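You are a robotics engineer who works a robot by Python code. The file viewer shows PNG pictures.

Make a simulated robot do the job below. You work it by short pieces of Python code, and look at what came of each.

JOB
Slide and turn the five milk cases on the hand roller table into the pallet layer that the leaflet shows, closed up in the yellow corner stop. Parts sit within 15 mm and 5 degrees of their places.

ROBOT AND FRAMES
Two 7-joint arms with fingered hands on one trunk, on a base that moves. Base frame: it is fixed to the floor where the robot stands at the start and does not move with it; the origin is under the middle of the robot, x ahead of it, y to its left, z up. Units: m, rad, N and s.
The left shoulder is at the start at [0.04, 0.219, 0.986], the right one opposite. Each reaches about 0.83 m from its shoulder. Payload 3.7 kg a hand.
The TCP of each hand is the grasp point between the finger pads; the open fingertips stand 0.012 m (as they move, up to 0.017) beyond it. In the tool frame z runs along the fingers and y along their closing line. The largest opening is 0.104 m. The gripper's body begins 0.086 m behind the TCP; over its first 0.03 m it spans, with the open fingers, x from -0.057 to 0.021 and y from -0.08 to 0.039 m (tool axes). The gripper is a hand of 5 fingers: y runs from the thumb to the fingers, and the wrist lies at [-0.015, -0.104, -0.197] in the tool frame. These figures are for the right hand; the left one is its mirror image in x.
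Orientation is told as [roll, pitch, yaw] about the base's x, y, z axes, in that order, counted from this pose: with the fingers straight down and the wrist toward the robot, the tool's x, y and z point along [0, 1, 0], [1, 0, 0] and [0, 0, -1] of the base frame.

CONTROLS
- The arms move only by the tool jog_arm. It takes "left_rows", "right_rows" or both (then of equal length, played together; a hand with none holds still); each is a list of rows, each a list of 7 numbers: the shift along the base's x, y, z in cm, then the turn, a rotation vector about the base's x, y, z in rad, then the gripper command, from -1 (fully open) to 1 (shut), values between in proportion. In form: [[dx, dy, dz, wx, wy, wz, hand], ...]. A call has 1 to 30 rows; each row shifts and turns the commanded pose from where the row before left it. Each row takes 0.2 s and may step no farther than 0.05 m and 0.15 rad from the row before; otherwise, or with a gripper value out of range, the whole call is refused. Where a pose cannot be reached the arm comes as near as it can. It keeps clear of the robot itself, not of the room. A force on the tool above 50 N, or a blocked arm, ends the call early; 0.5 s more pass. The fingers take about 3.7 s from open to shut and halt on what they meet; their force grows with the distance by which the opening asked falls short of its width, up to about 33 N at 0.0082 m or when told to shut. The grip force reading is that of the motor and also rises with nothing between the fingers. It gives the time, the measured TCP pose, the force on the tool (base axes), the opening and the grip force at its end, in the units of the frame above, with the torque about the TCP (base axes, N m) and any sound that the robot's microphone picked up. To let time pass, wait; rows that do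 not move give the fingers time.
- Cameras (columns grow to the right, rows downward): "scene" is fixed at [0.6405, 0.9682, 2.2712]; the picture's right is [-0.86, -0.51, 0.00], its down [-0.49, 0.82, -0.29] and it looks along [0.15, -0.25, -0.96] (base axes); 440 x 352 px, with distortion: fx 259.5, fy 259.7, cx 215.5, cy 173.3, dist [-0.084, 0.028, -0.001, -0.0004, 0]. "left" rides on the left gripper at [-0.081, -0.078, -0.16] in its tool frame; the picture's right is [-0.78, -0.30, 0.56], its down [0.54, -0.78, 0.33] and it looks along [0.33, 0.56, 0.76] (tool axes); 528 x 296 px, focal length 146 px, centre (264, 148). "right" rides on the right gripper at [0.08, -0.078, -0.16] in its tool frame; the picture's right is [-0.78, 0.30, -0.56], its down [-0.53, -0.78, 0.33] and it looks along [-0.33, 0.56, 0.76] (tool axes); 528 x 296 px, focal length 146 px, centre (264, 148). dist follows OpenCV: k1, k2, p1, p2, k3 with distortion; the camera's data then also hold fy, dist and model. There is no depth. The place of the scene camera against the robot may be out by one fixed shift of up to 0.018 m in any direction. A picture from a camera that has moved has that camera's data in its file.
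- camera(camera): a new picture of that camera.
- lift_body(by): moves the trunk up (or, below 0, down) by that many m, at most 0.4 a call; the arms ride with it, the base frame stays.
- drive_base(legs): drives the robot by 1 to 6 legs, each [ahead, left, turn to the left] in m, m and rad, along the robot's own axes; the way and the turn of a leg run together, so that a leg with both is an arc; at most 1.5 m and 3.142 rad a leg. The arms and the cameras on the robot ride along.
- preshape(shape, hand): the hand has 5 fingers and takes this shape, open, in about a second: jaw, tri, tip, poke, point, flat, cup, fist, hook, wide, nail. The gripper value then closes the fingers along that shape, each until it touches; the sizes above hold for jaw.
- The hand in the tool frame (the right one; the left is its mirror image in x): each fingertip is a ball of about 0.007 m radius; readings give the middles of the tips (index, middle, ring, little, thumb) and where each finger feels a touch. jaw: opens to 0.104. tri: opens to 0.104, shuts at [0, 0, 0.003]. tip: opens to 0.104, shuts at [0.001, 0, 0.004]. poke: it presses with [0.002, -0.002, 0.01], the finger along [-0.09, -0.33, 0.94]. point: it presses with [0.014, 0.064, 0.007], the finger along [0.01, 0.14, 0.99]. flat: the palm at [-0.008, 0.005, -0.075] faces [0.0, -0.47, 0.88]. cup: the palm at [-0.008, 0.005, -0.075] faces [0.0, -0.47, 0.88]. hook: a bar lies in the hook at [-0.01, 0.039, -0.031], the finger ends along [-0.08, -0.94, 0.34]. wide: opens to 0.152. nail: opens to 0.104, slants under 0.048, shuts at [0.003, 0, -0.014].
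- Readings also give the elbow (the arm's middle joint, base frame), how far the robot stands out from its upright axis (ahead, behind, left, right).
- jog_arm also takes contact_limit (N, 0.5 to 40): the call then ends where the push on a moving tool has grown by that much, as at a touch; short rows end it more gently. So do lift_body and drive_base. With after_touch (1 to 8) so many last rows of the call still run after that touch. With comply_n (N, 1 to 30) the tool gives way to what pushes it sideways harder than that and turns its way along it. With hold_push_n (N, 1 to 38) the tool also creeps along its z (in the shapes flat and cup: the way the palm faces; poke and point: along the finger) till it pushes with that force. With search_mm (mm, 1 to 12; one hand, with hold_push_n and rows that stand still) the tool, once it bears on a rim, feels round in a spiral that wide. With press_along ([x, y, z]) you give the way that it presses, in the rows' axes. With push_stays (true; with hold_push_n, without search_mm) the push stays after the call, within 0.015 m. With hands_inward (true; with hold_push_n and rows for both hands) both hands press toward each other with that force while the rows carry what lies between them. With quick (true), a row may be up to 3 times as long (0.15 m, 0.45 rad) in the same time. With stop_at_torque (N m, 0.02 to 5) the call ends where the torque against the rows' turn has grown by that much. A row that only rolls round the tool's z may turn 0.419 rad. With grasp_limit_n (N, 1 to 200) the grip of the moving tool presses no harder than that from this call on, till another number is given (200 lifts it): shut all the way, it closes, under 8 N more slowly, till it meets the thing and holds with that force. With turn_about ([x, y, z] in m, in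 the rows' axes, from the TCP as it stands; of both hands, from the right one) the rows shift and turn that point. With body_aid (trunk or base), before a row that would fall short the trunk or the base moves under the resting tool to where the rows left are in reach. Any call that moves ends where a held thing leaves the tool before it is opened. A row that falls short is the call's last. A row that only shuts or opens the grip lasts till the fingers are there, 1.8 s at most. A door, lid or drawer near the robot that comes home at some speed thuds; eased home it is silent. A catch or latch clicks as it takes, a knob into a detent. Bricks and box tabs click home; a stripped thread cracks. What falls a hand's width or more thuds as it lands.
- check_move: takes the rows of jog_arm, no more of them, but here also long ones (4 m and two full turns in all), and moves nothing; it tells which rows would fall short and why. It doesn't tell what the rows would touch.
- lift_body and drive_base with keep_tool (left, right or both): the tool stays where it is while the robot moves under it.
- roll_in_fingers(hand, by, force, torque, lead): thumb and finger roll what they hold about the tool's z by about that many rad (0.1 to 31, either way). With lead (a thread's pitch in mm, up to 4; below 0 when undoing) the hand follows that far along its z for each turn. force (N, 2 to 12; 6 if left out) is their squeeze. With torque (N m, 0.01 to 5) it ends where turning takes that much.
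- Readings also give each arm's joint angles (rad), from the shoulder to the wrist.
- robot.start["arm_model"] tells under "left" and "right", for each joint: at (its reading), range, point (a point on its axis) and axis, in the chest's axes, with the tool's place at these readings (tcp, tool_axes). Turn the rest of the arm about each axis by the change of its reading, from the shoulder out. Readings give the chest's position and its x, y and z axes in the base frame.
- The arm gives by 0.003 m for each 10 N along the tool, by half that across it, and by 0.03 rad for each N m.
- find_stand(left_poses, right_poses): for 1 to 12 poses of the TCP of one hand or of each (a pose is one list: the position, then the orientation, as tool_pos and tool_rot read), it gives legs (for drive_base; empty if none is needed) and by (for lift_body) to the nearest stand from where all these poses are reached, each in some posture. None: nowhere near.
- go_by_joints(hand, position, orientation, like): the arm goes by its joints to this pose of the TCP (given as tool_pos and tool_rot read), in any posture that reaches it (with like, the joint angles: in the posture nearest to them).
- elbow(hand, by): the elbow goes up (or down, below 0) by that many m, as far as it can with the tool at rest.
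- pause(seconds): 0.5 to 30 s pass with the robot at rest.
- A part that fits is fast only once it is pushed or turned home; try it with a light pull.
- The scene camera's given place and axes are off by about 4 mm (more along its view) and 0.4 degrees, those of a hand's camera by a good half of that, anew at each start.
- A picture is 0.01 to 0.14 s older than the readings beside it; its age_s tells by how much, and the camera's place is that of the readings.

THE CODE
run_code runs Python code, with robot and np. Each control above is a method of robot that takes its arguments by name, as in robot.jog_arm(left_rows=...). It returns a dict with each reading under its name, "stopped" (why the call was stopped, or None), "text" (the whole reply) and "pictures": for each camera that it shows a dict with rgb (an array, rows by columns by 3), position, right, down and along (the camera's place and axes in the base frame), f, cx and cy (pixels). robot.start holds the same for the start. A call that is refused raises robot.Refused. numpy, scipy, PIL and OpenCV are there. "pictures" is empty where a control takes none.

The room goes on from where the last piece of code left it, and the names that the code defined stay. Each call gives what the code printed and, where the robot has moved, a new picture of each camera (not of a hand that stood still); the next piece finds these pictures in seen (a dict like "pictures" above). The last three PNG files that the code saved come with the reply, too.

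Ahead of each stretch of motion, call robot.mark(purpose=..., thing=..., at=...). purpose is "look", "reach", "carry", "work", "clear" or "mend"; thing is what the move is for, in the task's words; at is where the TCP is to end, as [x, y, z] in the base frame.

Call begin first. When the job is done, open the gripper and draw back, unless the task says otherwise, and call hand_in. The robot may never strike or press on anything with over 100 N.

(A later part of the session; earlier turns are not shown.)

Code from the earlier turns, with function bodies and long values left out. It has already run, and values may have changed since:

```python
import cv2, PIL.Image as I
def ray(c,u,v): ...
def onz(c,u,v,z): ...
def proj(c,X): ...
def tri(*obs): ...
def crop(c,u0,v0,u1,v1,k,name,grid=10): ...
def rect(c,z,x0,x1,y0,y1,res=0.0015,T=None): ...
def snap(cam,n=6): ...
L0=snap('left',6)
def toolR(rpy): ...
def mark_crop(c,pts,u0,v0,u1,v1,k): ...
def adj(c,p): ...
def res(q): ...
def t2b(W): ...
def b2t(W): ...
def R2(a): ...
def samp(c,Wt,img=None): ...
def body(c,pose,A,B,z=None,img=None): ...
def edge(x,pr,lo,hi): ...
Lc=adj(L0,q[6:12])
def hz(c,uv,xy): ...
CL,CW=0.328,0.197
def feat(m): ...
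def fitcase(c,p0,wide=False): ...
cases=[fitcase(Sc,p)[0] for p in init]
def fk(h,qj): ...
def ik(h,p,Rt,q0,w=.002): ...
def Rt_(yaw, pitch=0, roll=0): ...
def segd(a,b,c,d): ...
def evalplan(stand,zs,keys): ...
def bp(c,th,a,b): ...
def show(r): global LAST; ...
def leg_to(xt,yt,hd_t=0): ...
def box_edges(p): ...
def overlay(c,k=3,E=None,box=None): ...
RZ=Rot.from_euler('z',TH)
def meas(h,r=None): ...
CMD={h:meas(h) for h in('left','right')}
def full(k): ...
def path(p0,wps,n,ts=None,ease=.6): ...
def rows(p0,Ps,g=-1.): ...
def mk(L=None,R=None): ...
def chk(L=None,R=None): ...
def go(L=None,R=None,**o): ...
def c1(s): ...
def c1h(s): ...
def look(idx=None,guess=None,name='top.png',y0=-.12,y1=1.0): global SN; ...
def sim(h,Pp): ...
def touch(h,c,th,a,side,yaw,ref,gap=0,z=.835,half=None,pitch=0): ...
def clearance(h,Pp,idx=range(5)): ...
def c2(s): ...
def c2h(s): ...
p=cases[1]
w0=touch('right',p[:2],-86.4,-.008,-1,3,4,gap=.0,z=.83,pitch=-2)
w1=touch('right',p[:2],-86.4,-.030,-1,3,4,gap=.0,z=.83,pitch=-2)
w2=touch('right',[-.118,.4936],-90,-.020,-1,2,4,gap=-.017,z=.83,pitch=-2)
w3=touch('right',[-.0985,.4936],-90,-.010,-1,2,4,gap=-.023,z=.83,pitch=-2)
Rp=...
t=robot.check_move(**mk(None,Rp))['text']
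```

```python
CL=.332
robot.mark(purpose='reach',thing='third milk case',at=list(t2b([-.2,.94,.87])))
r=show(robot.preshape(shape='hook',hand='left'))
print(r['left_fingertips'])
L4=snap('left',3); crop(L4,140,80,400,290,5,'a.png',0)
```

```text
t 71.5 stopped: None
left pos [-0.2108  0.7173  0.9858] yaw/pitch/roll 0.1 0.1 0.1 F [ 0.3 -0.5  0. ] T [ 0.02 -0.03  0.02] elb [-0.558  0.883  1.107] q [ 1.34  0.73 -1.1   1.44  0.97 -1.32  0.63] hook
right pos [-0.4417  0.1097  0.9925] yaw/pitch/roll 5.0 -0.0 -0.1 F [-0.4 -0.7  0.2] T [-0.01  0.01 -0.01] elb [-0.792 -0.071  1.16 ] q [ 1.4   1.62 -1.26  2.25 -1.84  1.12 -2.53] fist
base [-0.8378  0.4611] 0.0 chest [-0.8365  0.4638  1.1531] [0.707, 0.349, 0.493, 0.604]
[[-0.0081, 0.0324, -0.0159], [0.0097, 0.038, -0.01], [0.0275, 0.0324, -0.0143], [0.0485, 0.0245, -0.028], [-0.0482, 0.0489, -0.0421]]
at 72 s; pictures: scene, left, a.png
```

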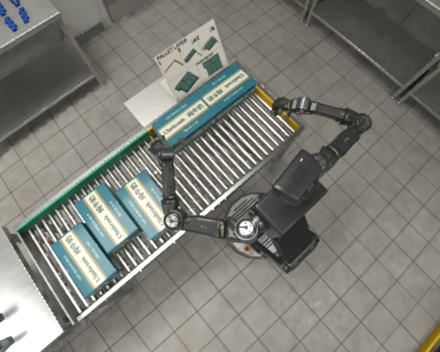

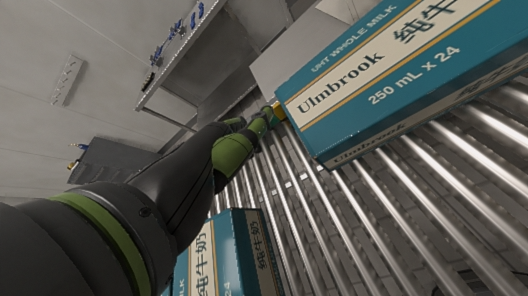

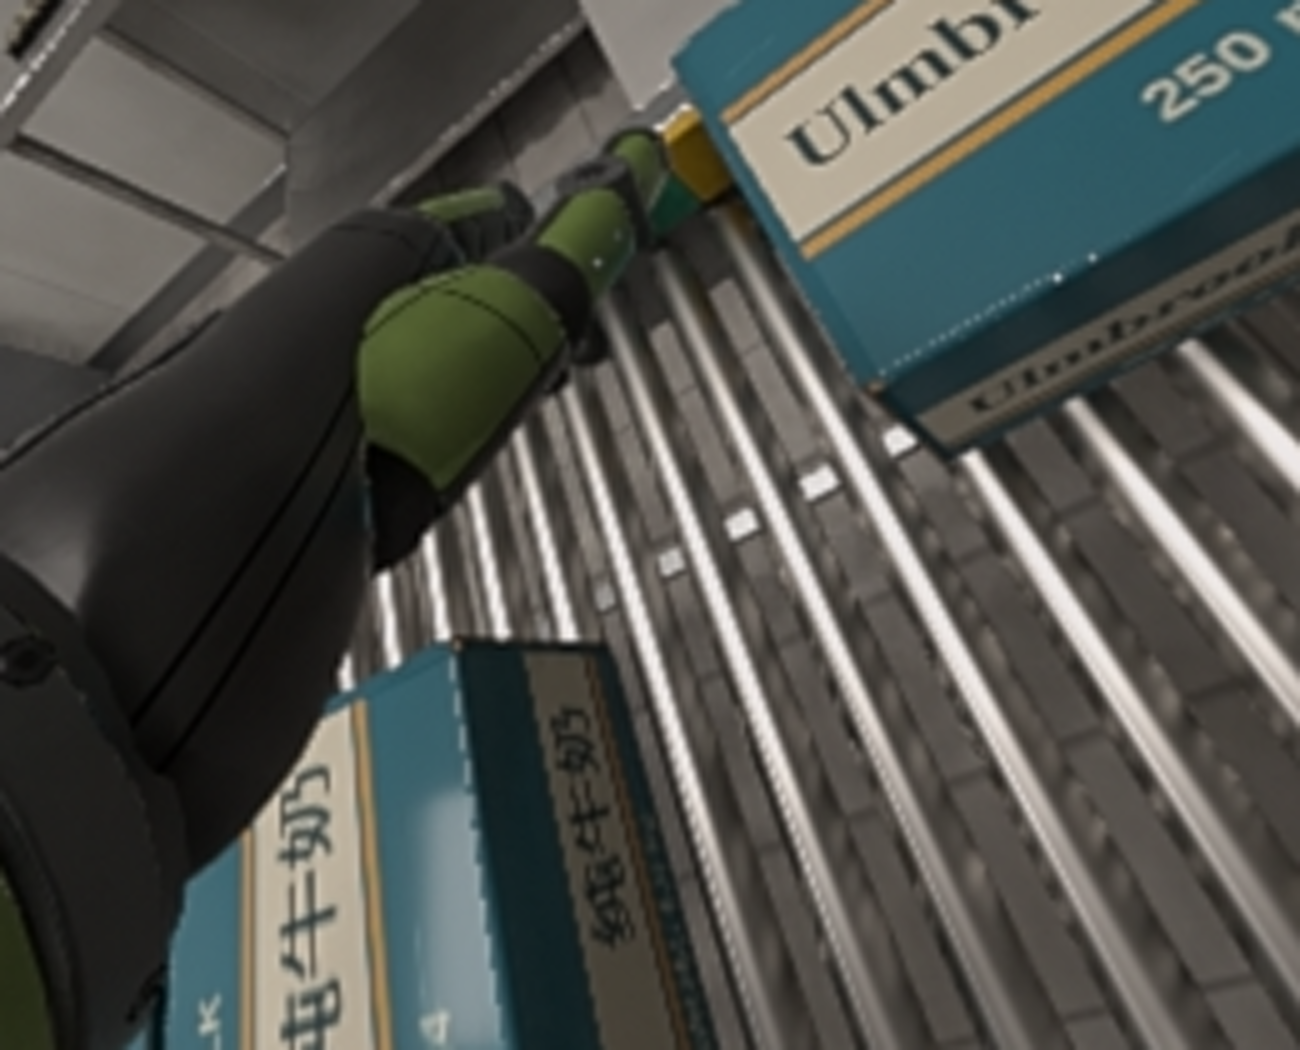

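```python
Lp=path(CMD['left'],[[-.203,.90,.955,-7],[-.204,.935,.915,-8],[-.208,.936,.883,-8]],13,[.58,.8,1],ease=.5)
Lq=path(Lp[-1],[[-.244,.936,.883,-8]],6,ease=.5)
t=robot.check_move(**mk(list(Lp)+list(Lq)))['text']; print(t[:100])
if t.startswith('every row'):
    robot.mark(purpose='reach',thing='third milk case',at=list(t2b(Lp[-1][:3])))
    r=go(Lp)
    if not r['stopped'] and np.linalg.norm(r['left_force'])<4:
        robot.mark(purpose='work',thing='third milk case',at=list(t2b(Lq[-1][:3])))
        r=go(Lq); print(r['left_fingertips'])
    look(None,y1=1.65)
```

```text
every row is in reach
left fingertips at the last pose, as now bent (base frame): [[1.203, 0.875, 0.
t 75.4 stopped: None
left pos [-0.2073  0.9344  0.884 ] yaw/pitch/roll -8.0 -0.2 0.0 F [-0.5  0.8 -0.5] T [-0.01 -0.    0.  ] elb [-0.599  0.921  1.078] q [ 1.15  0.88 -0.96  0.88  1.35 -0.99 -0.27] hook
right pos [-0.4418  0.1104  0.9927] yaw/pitch/roll 5.0 -0.0 -0.1 F [-0.2  1.  -0.1] T [ 0.02 -0.    0.03] elb [-0.792 -0.071  1.16 ] q [ 1.39  1.62 -1.26  2.25 -1.84  1.12 -2.53] fist
base [-0.8378  0.4611] 0.0 chest [-0.8366  0.4658  1.1543] [0.714, 0.349, 0.54, 0.603]
   left joints allow a turn about the tool's z of [0.349, -1.745]
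left miss [ 0.0007 -0.0016  0.001  -0.0144 -0.1719  0.    ]
t 77.0 stopped: None
left pos [-0.2355  0.93    0.8848] yaw/pitch/roll -9.0 -0.3 -0.1 F [23.1 -0.8 -2.6] T [-0.    0.59 -0.51] elb [-0.635  0.945  1.082] q [ 1.09  1.01 -0.98  1.11  1.38 -0.97 -0.18] hook
right pos [-0.4404  0.109   0.9901] yaw/pitch/roll 5.0 -0.0 -0.1 F [-0.2  0.5 -1.3] T [-0.01 -0.01 -0.01] elb [-0.797 -0.071  1.161] q [ 1.4   1.63 -1.26  2.26 -1.84  1.12 -2.53] fist
base [-0.8377  0.4611] 0.0 chest [-0.8325  0.4662  1.1538] [0.685, 0.347, 0.553, 0.603]
   left_touch [[-0.0093, 0.0313, -0.0166], None, [0.0283, 0.0275, -0.0145], [0.0475, 0.0236, -0.0297], None]
   left joints allow a turn about the tool's z of [0.698, -2.094]
left miss [ 0.0085 -0.006   0.0018 -1.0457 -0.2865 -0.0573]
[[-0.0083, 0.0355, -0.0163], [0.0101, 0.037, -0.0111], [0.0278, 0.0323, -0.0152], [0.0476, 0.0271, -0.0289], [-0.0494, 0.0486, -0.0408]]
case 1 [-0.0972  0.1654] 90.1 fit 0.87
case 2 [-0.1003  0.4981] -90.0 fit 0.89
case 3 [-0.3767  0.9487] -1.1 fit 0.55
case 4 [-0.2739  1.1628] 0.3 fit 1.0
case 5 [-0.3736  1.3735] 1.5 fit 1.0
at 77 s; pictures: scene, left, top.png
```

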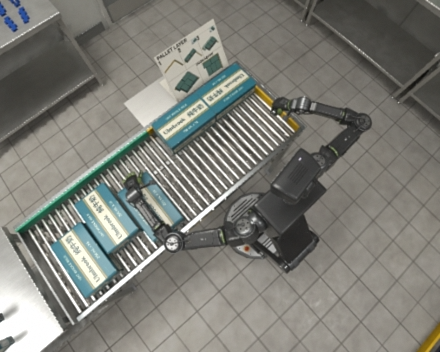

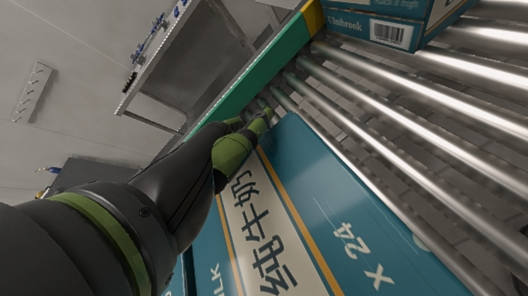

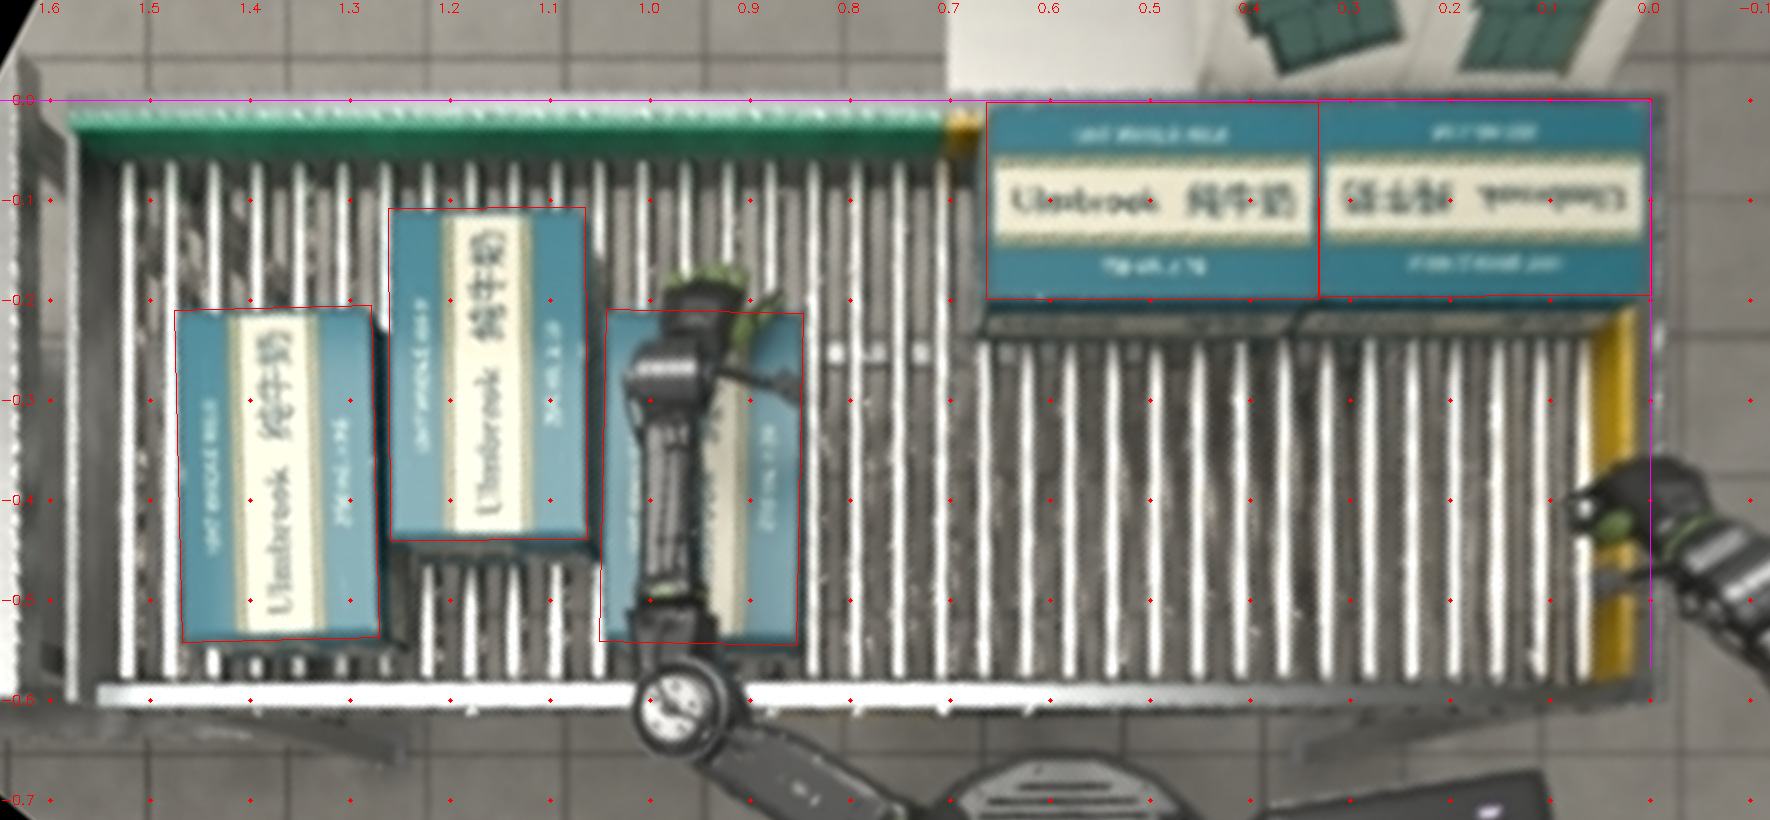

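```python
Lp=path(CMD['left'],[[-.222,.936,.889,-8],[-.212,.945,.93,-8],[-.208,.96,.96,-8]],7,[.35,.7,1],ease=.4)
robot.mark(purpose='clear',thing='third milk case',at=list(t2b(Lp[-1][:3])))
r=go(Lp)
robot.mark(purpose='reach',thing='fourth milk case',at=list(t2b([-.118,1.15,.883])))
lg=leg_to(-.828,.86); print(lg)
r=show(robot.drive_base(legs=[lg],keep_tool='left'))
CMD={h:meas(h) for h in CMD}
look(None,y1=1.65)
```

```text
t 78.9 stopped: None
left pos [-0.2078  0.9589  0.9595] yaw/pitch/roll -8.0 -0.0 0.2 F [0.3 0.3 0. ] T [-0.03 -0.01  0.  ] elb [-0.593  0.923  1.115] q [ 1.31  0.89 -0.95  0.83  1.36 -1.14 -0.32] hook
right pos [-0.4413  0.1102  0.9913] yaw/pitch/roll 5.0 -0.0 -0.1 F [ 0.2 -0.3  0.1] T [-0.02 -0.03  0.02] elb [-0.792 -0.072  1.16 ] q [ 1.4   1.62 -1.26  2.25 -1.84  1.12 -2.53] fist
base [-0.8377  0.4611] 0.0 chest [-0.8374  0.466   1.1534] [0.713, 0.349, 0.565, 0.603]
   left joints allow a turn about the tool's z of [0.349, -1.745]
left miss [ 0.0002 -0.0011 -0.0005 -0.0144 -0.      0.1719]
[0.009728685678559822, 0.3988841280067594, -0.00012189937493395364]
t 87.4 stopped: None
left pos [-0.2065  0.9549  0.9606] yaw/pitch/roll -8.3 -0.1 0.1 F [-0.4  0.3 -0.1] T [-0.03  0.02 -0.01] elb [-0.505  1.197  1.092] q [ 1.34  0.43 -1.18  1.41  0.86 -1.34  0.76] hook
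right pos [-0.435   0.5046  0.9906] yaw/pitch/roll 4.8 -0.0 -0.1 F [0.4 0.6 0.9] T [ 0.01  0.   -0.04] elb [-0.786  0.328  1.161] q [ 1.4   1.62 -1.26  2.25 -1.84  1.13 -2.53] fist
base [-0.8322  0.8649] 0.0 chest [-0.8273  0.8634  1.1519] [0.704, 0.35, 0.409, 0.604]
case 1 [-0.0972  0.1654] 90.1 fit 0.87
case 2 [-0.1003  0.4981] -90.0 fit 0.89
case 3 [-0.383   0.9498] -0.8 fit 0.84
case 4 [-0.2738  1.1627] 0.4 fit 0.73
case 5 [-0.3737  1.3736] 1.5 fit 0.95
at 87 s; pictures: scene, right, left, top.png
```

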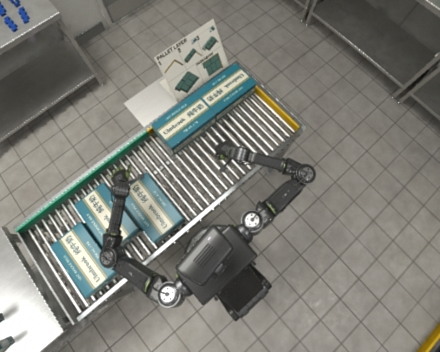

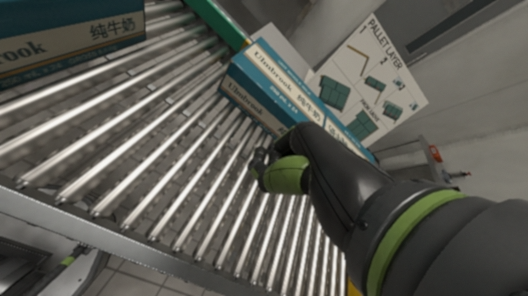

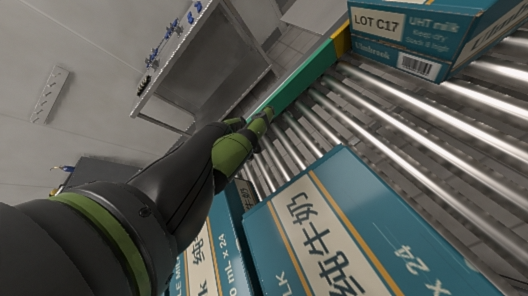

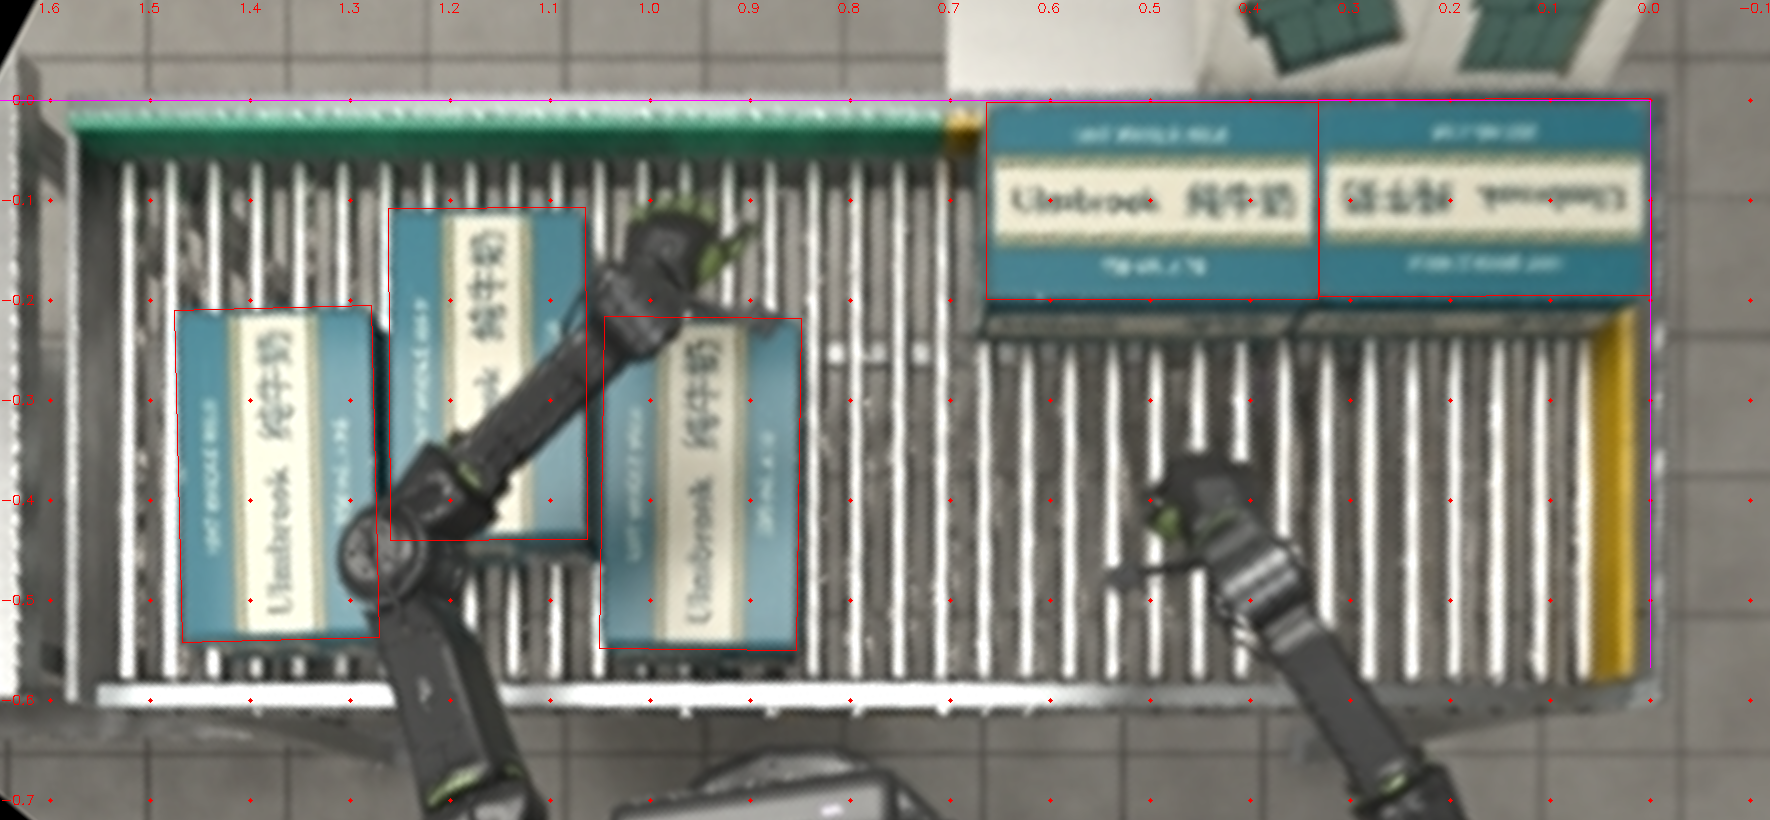

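```python
Lp=path(CMD['left'],[[-.122,1.11,.95,-8],[-.114,1.142,.915,-8],[-.118,1.143,.883,-8]],13,[.58,.8,1],ease=.5)
Lq=path(Lp[-1],[[-.238,1.143,.883,-8]],12,ease=.6)
t=robot.check_move(**mk(list(Lp)+list(Lq)))['text']; print(t[:200])
if t.startswith('every row'):
    robot.mark(purpose='reach',thing='fourth milk case',at=list(t2b(Lp[-1][:3])))
    r=go(Lp)
    if not r['stopped'] and np.linalg.norm(r['left_force'])<4:
        robot.mark(purpose='work',thing='fourth milk case',at=list(t2b(Lq[-1][:3])))
        r=go(Lq); print(r['left_fingertips'])
    look(None,{3:[-.372,1.163,0]},y1=1.65)
```

```text
every row is in reach
left fingertips at the last pose, as now bent (base frame): [[1.275, 1.072, 0.9], [1.286, 1.086, 0.894], [1.289, 1.105, 0.899], [1.289, 1.126, 0.913], [1.271, 1.028, 0.924]]
t 90.8 stopped: None
left pos [-0.1201  1.1444  0.8825] yaw/pitch/roll -8.3 -0.1 0.2 F [ 0.3 -0.6 -0.3] T [0.03 0.   0.01] elb [-0.513  1.217  1.078] q [ 1.27  0.49 -1.08  0.78  1.09 -0.97  0.08] hook
right pos [-0.435   0.5044  0.9906] yaw/pitch/roll 4.8 -0.0 -0.1 F [-0.3 -0.1  0.4] T [-0.02 -0.02  0.02] elb [-0.785  0.328  1.157] q [ 1.4   1.62 -1.26  2.25 -1.83  1.13 -2.53] fist
base [-0.8323  0.8648] 0.0 chest [-0.8271  0.8634  1.1514] [0.791, 0.35, 0.425, 0.604]
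   left joints allow a turn about the tool's z of [0.349, -1.047]
left miss [-0.0021  0.0014 -0.0005 -0.3009 -0.0573  0.2292]
t 93.7 stopped: None
left pos [-0.233   1.146   0.8843] yaw/pitch/roll -9.3 -0.3 0.1 F [21.5 -1.  -3.1] T [-0.05  0.61 -0.64] elb [-0.595  1.315  1.067] q [ 1.1   0.88 -1.09  1.54  1.   -1.08  0.46] hook
right pos [-0.4347  0.5062  0.9908] yaw/pitch/roll 4.8 -0.0 -0.1 F [ 0.4 -0.2  0.5] T [ 0.   -0.01 -0.01] elb [-0.792  0.326  1.156] q [ 1.4   1.63 -1.26  2.26 -1.83  1.12 -2.53] fist
base [-0.8323  0.8648] 0.0 chest [-0.8241  0.863   1.1518] [0.678, 0.348, 0.528, 0.604]
   left_touch [[-0.0097, 0.0259, -0.0138], None, None, [0.0491, 0.0166, -0.0274], None]
   left joints allow a turn about the tool's z of [1.571, -2.269]
left miss [ 0.005   0.003   0.0013 -1.2749 -0.3438  0.0573]
[[-0.0078, 0.0307, -0.0178], [0.0097, 0.0372, -0.0099], [0.0277, 0.0309, -0.0157], [0.0481, 0.0192, -0.0301], [-0.0494, 0.0486, -0.0408]]
case 1 [-0.0972  0.1654] 90.1 fit 0.87
case 2 [-0.1003  0.4981] -90.0 fit 0.89
case 3 [-0.383   0.9498] -0.7 fit 0.94
case 4 [-0.3802  1.1632] 0.4 fit 0.75
case 5 [-0.3735  1.3737] 1.5 fit 0.78
at 94 s; pictures: scene, left, top.png
```

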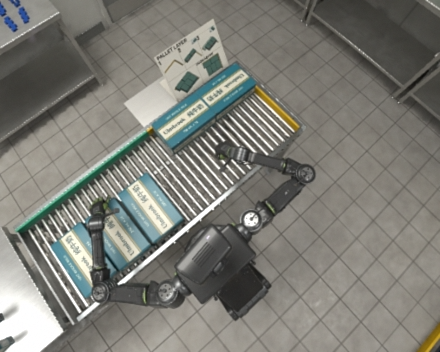

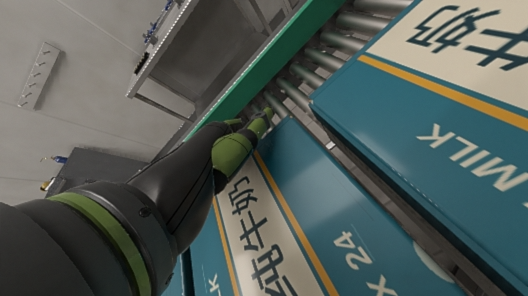

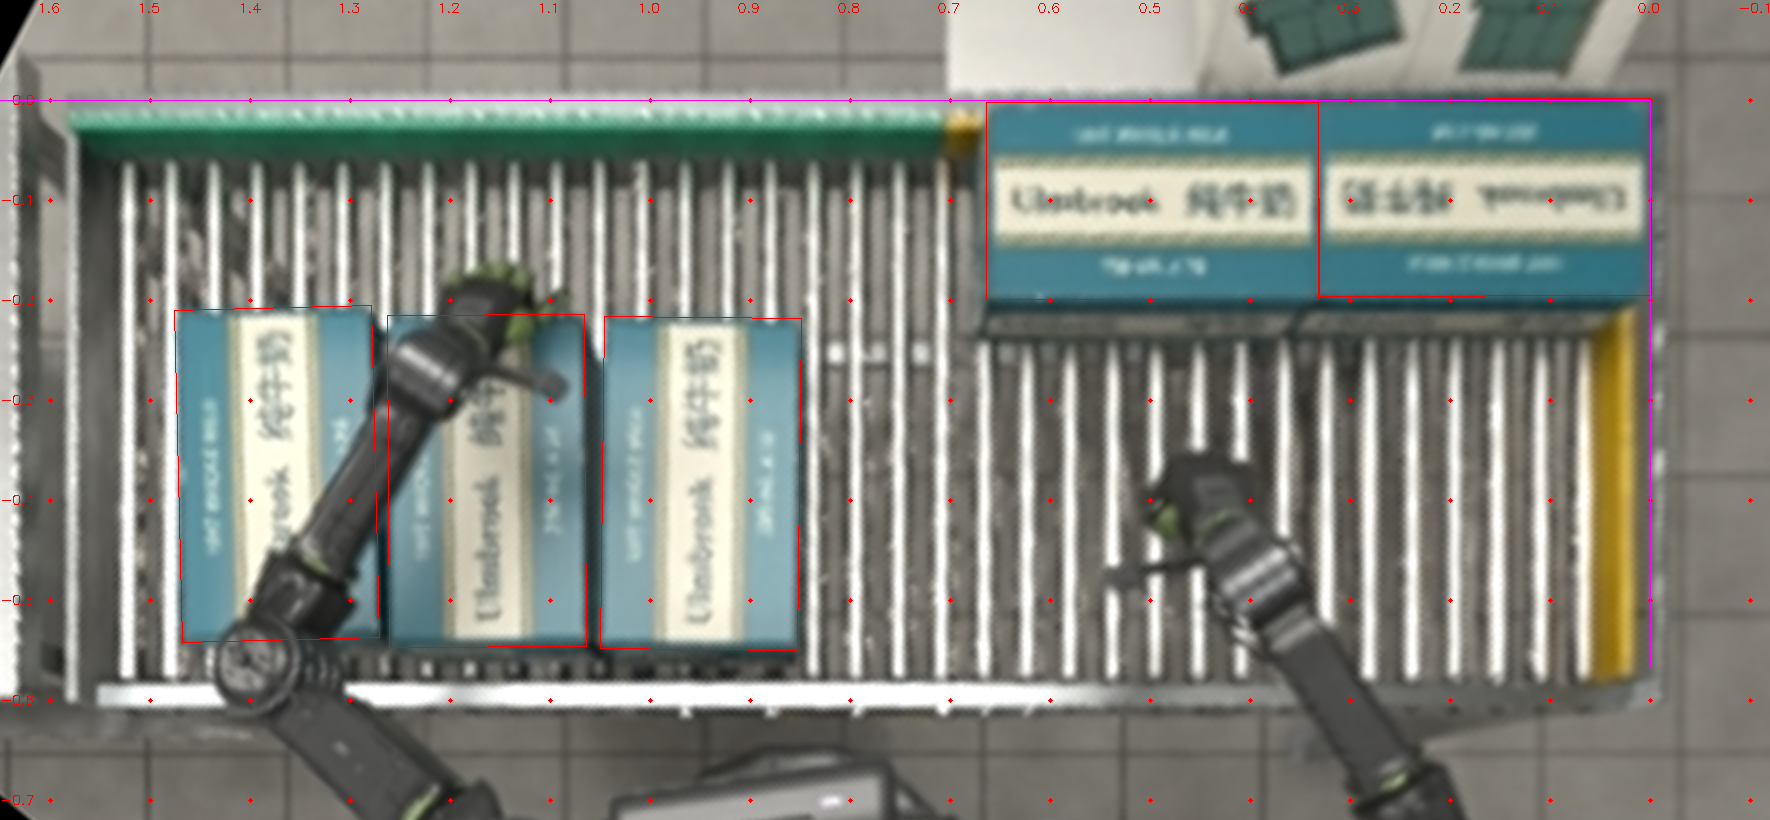

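```python
def sw(yface,yaw,x,gap=0):
    k=touch('left',[0,yface-CW/2],0,0,1,yaw,2,gap=gap,z=.835); k[0]=x; return k
S0_=sw(1.473,15,-.357,.018); S1_=sw(.625,-65,-.38); print(S0_,S1_)
Lp=path(CMD['left'],[[-.212,1.143,.888,-8],[-.208,1.16,.94,-7],[-.27,1.33,.975,4],S0_+[0,-.01,.125,0,0,0]],18,[.12,.28,.6,1],ease=.4)
Ld=path(Lp[-1],[S0_+[0,.002,.07,0,0,0],S0_],7,[.45,1],ease=.5)
Lsw=[sw(1.473+(.585-1.473)*s,15-80*s,-.357-.023*s) for s in np.linspace(0,1,10)]
chk(list(Lp)+list(Ld[[3,6]])+Lsw); sim('left',list(Lp)+list(Ld[[3,6]])+Lsw); clearance('left',Ld)
```

```text
[-0.357   1.5217  0.835  15.      0.      0.    ] [ -0.38     0.6648   0.835  -65.       0.       0.    ]
left_rows 30 max step 10.1 0.155
every row is in reach
left fingertips at the last pose, as now bent (base frame): [[0.943, 0.618, 0.852], [0.962, 0.613, 0.845], [0.979, 0.621, 0.851], [0.998, 0.635, 0.866], [0.905, 0.595, 0.876]]
left 0 [-0.228  1.143  0.883 -8.   ] err 0.000 [ 1.1   0.88 -1.1   1.53  0.98 -1.07  0.49] elb [-0.59  1.31  1.06]
left 3 [-0.21   1.144  0.896 -7.919] err 0.000 [ 1.15  0.84 -1.11  1.44  1.02 -1.08  0.44] elb [-0.57  1.3   1.07]
left 6 [-0.213  1.181  0.951 -5.657] err 0.000 [ 1.25  0.91 -1.09  1.44  1.11 -1.16  0.4 ] elb [-0.58  1.32  1.1 ]
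left 9 [-0.265  1.318  0.975  3.256] err 0.000 [ 1.24  1.2  -1.05  1.46  1.25 -1.14  0.3 ] elb [-0.66  1.37  1.12]
left 12 [-0.309  1.418  0.974  9.431] err 0.000 [ 1.19  1.37 -1.04  1.36  1.37 -1.07  0.15] elb [-0.7   1.39  1.13]
left 15 [-0.341  1.482  0.967 13.284] err 0.000 [ 1.13  1.44 -1.02  1.25  1.47 -1.02  0.03] elb [-0.73  1.39  1.14]
left 18 [-0.357  1.524  0.885 15.   ] err 0.000 [ 0.94  1.43 -1.06  1.09  1.63 -0.79 -0.13] elb [-0.73  1.39  1.12]
left 21 [-0.36   1.403  0.835  6.111] err 0.000 [ 0.77  1.47 -1.09  1.51  1.38 -0.62  0.22] elb [-0.74  1.39  1.12]
left 24 [ -0.367   1.112   0.835 -20.556] err 0.000 [ 0.82  1.16 -1.09  2.03  0.88 -0.93  0.59] elb [-0.67  1.36  1.06]
left 27 [ -0.375   0.819   0.835 -47.222] err 0.000 [ 1.01  0.39 -1.3   1.81  0.76 -1.15  0.53] elb [-0.53  1.18  1.  ]
left 29 [ -0.38    0.625   0.835 -65.   ] err 0.000 [ 1.13 -0.18 -1.39  1.18  0.94 -1.    0.21] elb [-0.5   1.    1.02]
left clear mm [51 41 31 25 22 20 19]
at 94 s; pictures: scene
```

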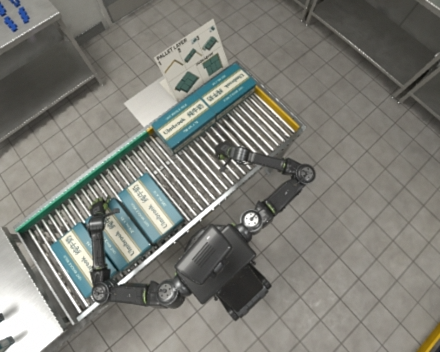

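```python
Lp=path(CMD['left'],[[-.212,1.143,.888,-8],[-.208,1.16,.94,-7],[-.27,1.33,.975,4],S0_+[0,-.01,.125,0,0,0]],20,[.11,.26,.6,1],ease=.4)
robot.mark(purpose='reach',thing='fifth milk case',at=list(t2b(S0_[:3])))
r=go(Lp)
if not r['stopped']:
    r=robot.preshape(shape='fist',hand='left')
    r=go(Ld)
look(None,y1=1.7)
```

```text
t 99.0 stopped: None
left pos [-0.3564  1.5117  0.9608] yaw/pitch/roll 15.0 -0.0 -0.1 F [-0.1 -0.3  0.2] T [ 0.01  0.03 -0.02] elb [-0.736  1.395  1.136] q [ 1.01  1.44 -0.89  1.18  1.48 -1.02 -0.04] hook
right pos [-0.4363  0.5063  0.9921] yaw/pitch/roll 4.8 -0.0 -0.2 F [ 0.1 -1.1  0.2] T [ 0.01  0.01 -0.01] elb [-0.785  0.327  1.162] q [ 1.4   1.62 -1.26  2.24 -1.84  1.12 -2.53] fist
base [-0.8323  0.8648] 0.0 chest [-0.8299  0.8648  1.1524] [0.549, 0.351, 0.719, 0.602]
   left joints allow a turn about the tool's z of [0.698, -2.094]
left miss [ 0.0006 -0.0001  0.0008 -0.0388 -0.     -0.0573]
t 102.5 stopped: None
left pos [-0.3583  1.5201  0.835 ] yaw/pitch/roll 15.0 -0.0 -0.2 F [-1.   0.7  0.6] T [ 0.01  0.03 -0.03] elb [-0.722  1.389  1.102] q [ 0.83  1.36 -1.04  1.04  1.64 -0.68 -0.15] fist
right pos [-0.4362  0.5063  0.9921] yaw/pitch/roll 4.8 -0.0 -0.2 F [0.8 0.4 0.5] T [ 0.01  0.01 -0.01] elb [-0.787  0.328  1.157] q [ 1.4   1.62 -1.26  2.24 -1.84  1.13 -2.53] fist
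base [-0.8323  0.8648] 0.0 chest [-0.8303  0.8661  1.153 ] [0.515, 0.351, 0.723, 0.602]
   left joints allow a turn about the tool's z of [0.524, -1.92]
left miss [-0.0013 -0.0016 -0.     -0.0388 -0.     -0.1719]
case 1 [-0.0972  0.1654] 90.1 fit 0.87
case 2 [-0.1003  0.4981] -90.0 fit 0.89
case 3 [-0.3829  0.9498] -0.7 fit 0.97
case 4 [-0.3829  1.1637] 0.5 fit 0.96
case 5 [-0.3736  1.3736] 1.5 fit 0.99
at 102 s; pictures: scene, left, top.png
```

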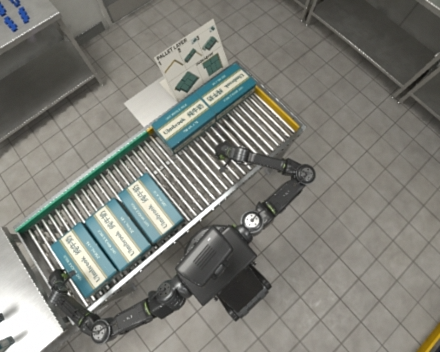

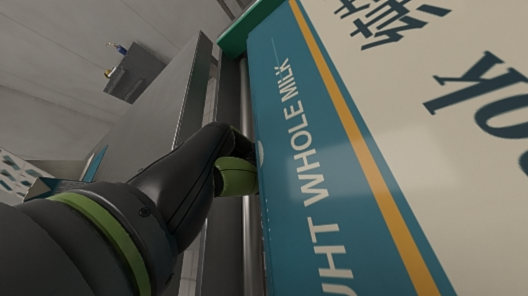

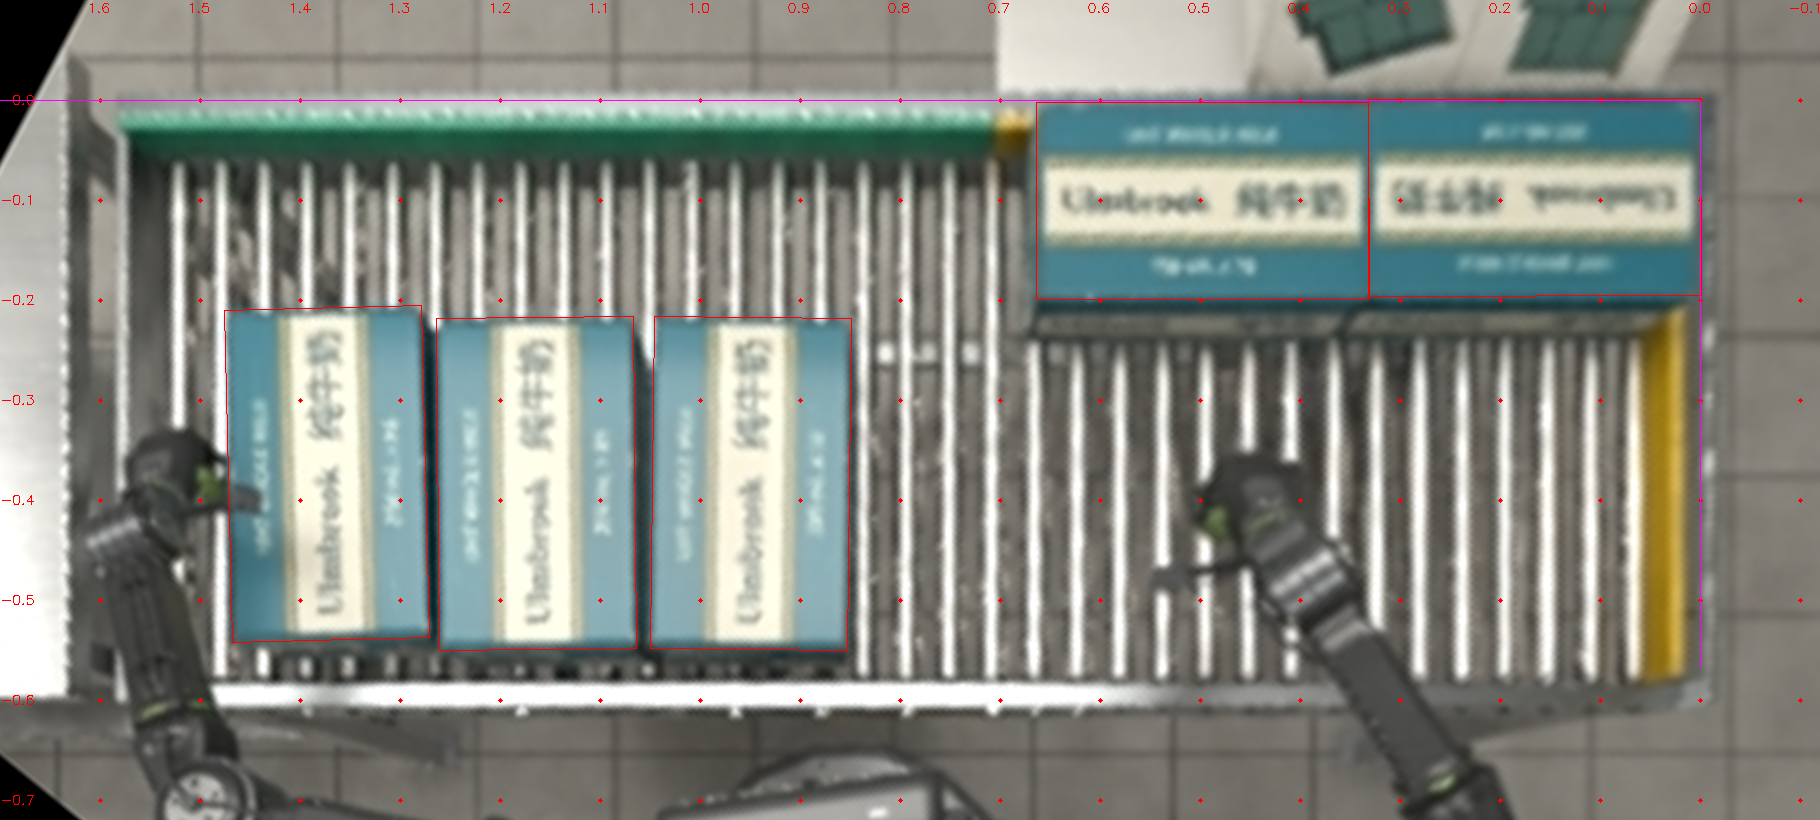

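```python
u=np.arange(1,31)/30; u=u-.7*np.sin(2*np.pi*u)/(2*np.pi)
Lp=[sw(1.491+(.645-1.491)*s,15-80*s,-.357-.028*s) for s in u]
print(np.linalg.norm(np.diff(np.array(Lp)[:,:3],axis=0),axis=1).max())
t=robot.check_move(**mk(Lp))['text']; print(t[:100])
robot.mark(purpose='work',thing='three crosswise milk cases',at=list(t2b(sw(.595,-65,-.385)[:3])))
if t.startswith('every row'):
    r=go(Lp)
    look(None,{2:[-.383,.145,0],3:[-.383,.345,0],4:[-.374,.545,0]},y1=1.2)
```

```text
0.047072819997956906
every row is in reach
left fingertips at the last pose, as now bent (base frame): [[0.959, 0.712, 0.
t 107.9 stopped: stopped in row 25 (left hand): the force on the tool passed its limit at 59 N (the readings are from after the stop); the commanded pose is now the measured one
left pos [-0.3746  0.7781  0.8322] yaw/pitch/roll -55.2 3.2 -3.5 F [-2.3 -2.3  2.9] T [ 0.16 -0.23  0.04] elb [-0.53   1.159  0.988] q [ 1.    0.3  -1.28  1.68  0.87 -1.04  0.35] fist
right pos [-0.4349  0.5058  0.9905] yaw/pitch/roll 4.8 -0.0 0.0 F [-0.8  0.4  0.1] T [-0.03  0.02  0.01] elb [-0.787  0.329  1.156] q [ 1.4   1.63 -1.26  2.25 -1.83  1.12 -2.54] fist
base [-0.8324  0.8648] 0.0 chest [-0.828   0.8666  1.1512] [0.521, 0.35, 0.36, 0.603]
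   left joints allow a turn about the tool's z of [1.92, -1.571]
   stops so far 1, the hardest at 59 N
   stopped in row 25 (left hand) the force on the tool passed its limit at 59 N (the readings are from after the stop); the commanded pose is now the measured one
left miss [ 0.0104  0.0932 -0.0028  9.8311  3.1513 -3.495 ]
case 1 [-0.0973  0.1654] 90.1 fit 0.87
case 2 [-0.1004  0.4981] -90.0 fit 0.89
case 3 [-0.3767  0.0947] 0.9 fit 0.45
case 4 [-0.3842  0.4386] 0.1 fit 0.68
case 5 [-0.3754  0.637 ] 0.2 fit 0.97
at 108 s; hardest force stop 59 N; pictures: scene, left, top.png
```

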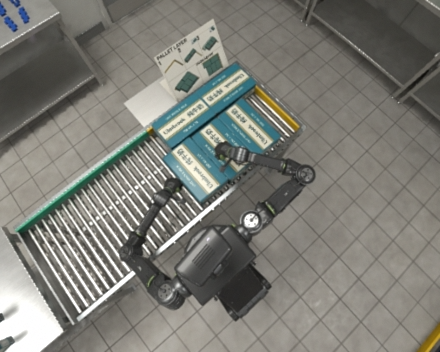

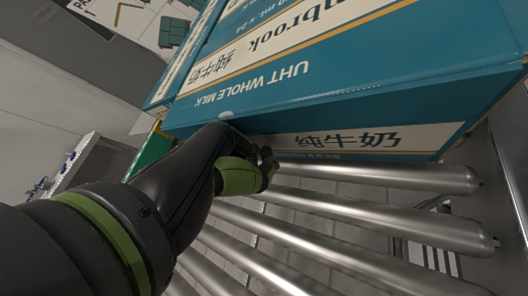

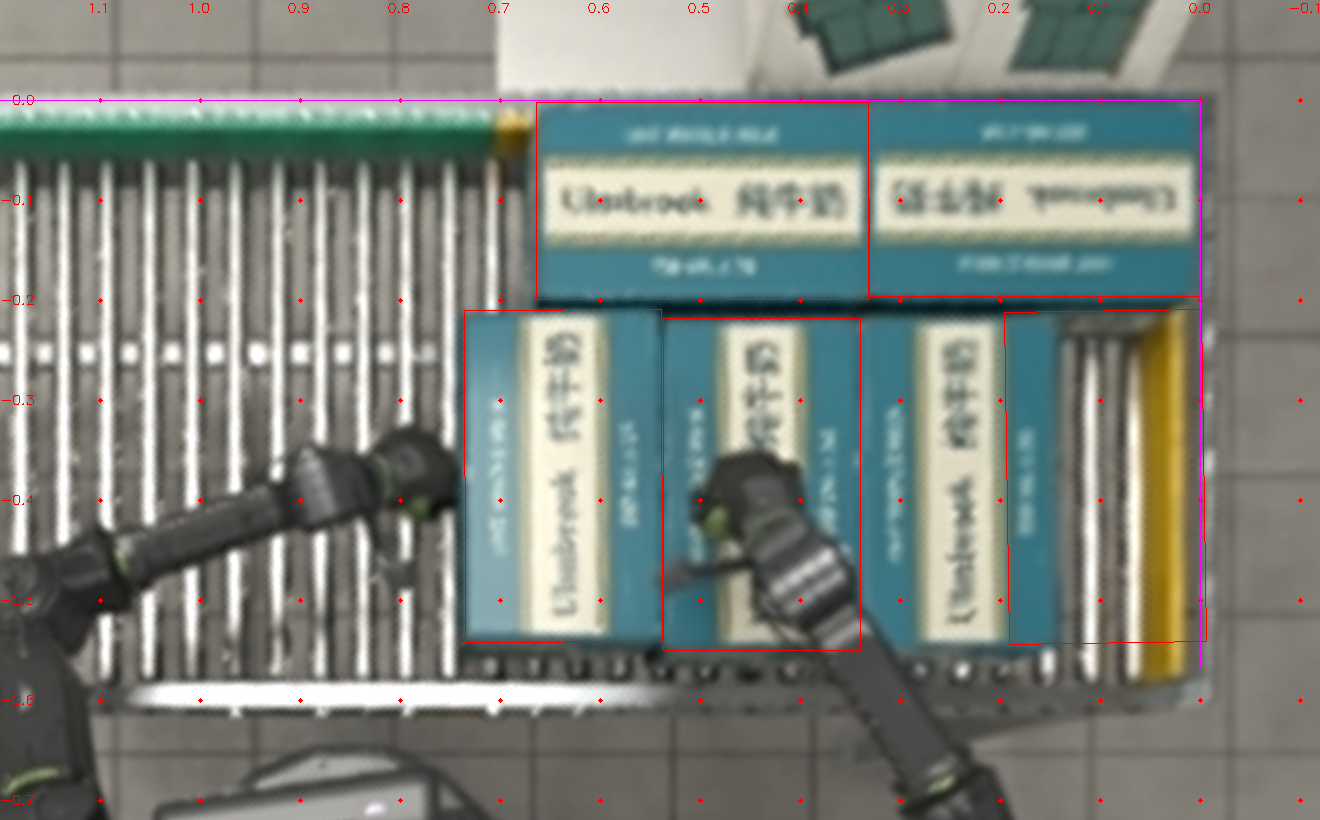

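```python
print(r['text'])
look(None,{2:[-.383,.24,0]},y1=.9)
R5=snap('right',5); I.fromarray(overlay(R5)).save('a.png')
o,d=ray(Lc,374,44); o=b2t(o); d=RZ.inv().apply(d); print('brown axle',o+d*(-.586-o[0])/d[0])
for uv in[(392,35.5),(357.5,53),(342.3,60.5),(329,67.5)]:
    o,d=ray(Lc,*uv); o=b2t(o); d=RZ.inv().apply(d); print(o+d*(-.586-o[0])/d[0])
crop(L0,290,0,425,90,12,'b.png')
```

```text
time_s: 107.9
left_tool_pos: [1.0026, 0.7912, 0.8322]
left_tool_rot: [-0.061, -0.055, -1.291]
left_force: [-2.9, -1.4, 2.9]
left_ft_torque: [0.08, -0.27, 0.04]
left_finger_gap: 0.0
left_gripper_force: 0.0
left_shape: fist
left_fingertips: [[-0.0049, -0.005, -0.0576], [0.0103, -0.007, -0.0571], [0.0247, -0.0097, -0.0629], [0.0373, -0.0098, -0.0666], [-0.0229, 0.0209, -0.0223]]
left_joint angles: [1.004, 0.295, -1.278, 1.676, 0.871, -1.037, 0.349]
left_elbow: [0.9785, 1.2014, 0.9883]
right_tool_pos: [0.8578, 0.5529, 0.9905]
right_tool_rot: [0.0, 0.0, -0.245]
right_force: [-0.6, 0.6, 0.1]
right_ft_torque: [-0.02, 0.03, 0.01]
right_finger_gap: 0.096
right_gripper_force: 0.0
right_shape: fist
right_fingertips: [[0.0061, -0.0048, -0.0584], [-0.0084, -0.007, -0.0575], [-0.025, -0.0104, -0.0631], [-0.0361, -0.0105, -0.0669], [0.0196, 0.0184, -0.0199]]
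right_joint angles: [1.398, 1.627, -1.262, 2.246, -1.831, 1.121, -2.536]
right_elbow: [0.4676, 0.4987, 1.1564]
left joints allow a turn about the tool's z of: [1.92, -1.571]
trunk travel left (down, up): [-0.39, 0.082]
robot x, y, heading: [0.5972, 1.0208, -0.328]
stands out: [0.521, 0.35, 0.36, 0.603]
chest position: [0.6019, 1.0211, 1.1512]
chest axes: [[0.9466, -0.3224, -0.0026], [0.3224, 0.9466, -0.0006], [0.0027, -0.0003, 1.0]]
stops so far: 1, the hardest at 59 N
stopped in row 25 (left hand): the force on the tool passed its limit at 59 N (the readings are from after the stop); the commanded pose is now the measured one
case 1 [-0.0973  0.1654] 90.1 fit 0.87
case 2 [-0.1004  0.498 ] -90.0 fit 0.89
case 3 [-0.3828  0.2399] 0.5 fit 0.92
case 4 [-0.3842  0.4386] 0.1 fit 0.68
case 5 [-0.3754  0.637 ] 0.2 fit 0.97
brown axle [-0.586   0.0367  0.7806]
[-0.586  -0.0108  0.7786]
[-0.586   0.0846  0.7778]
[-0.586   0.1331  0.7783]
[-0.586   0.1797  0.7769]
at 108 s; pictures: top.png, a.png, b.png
```

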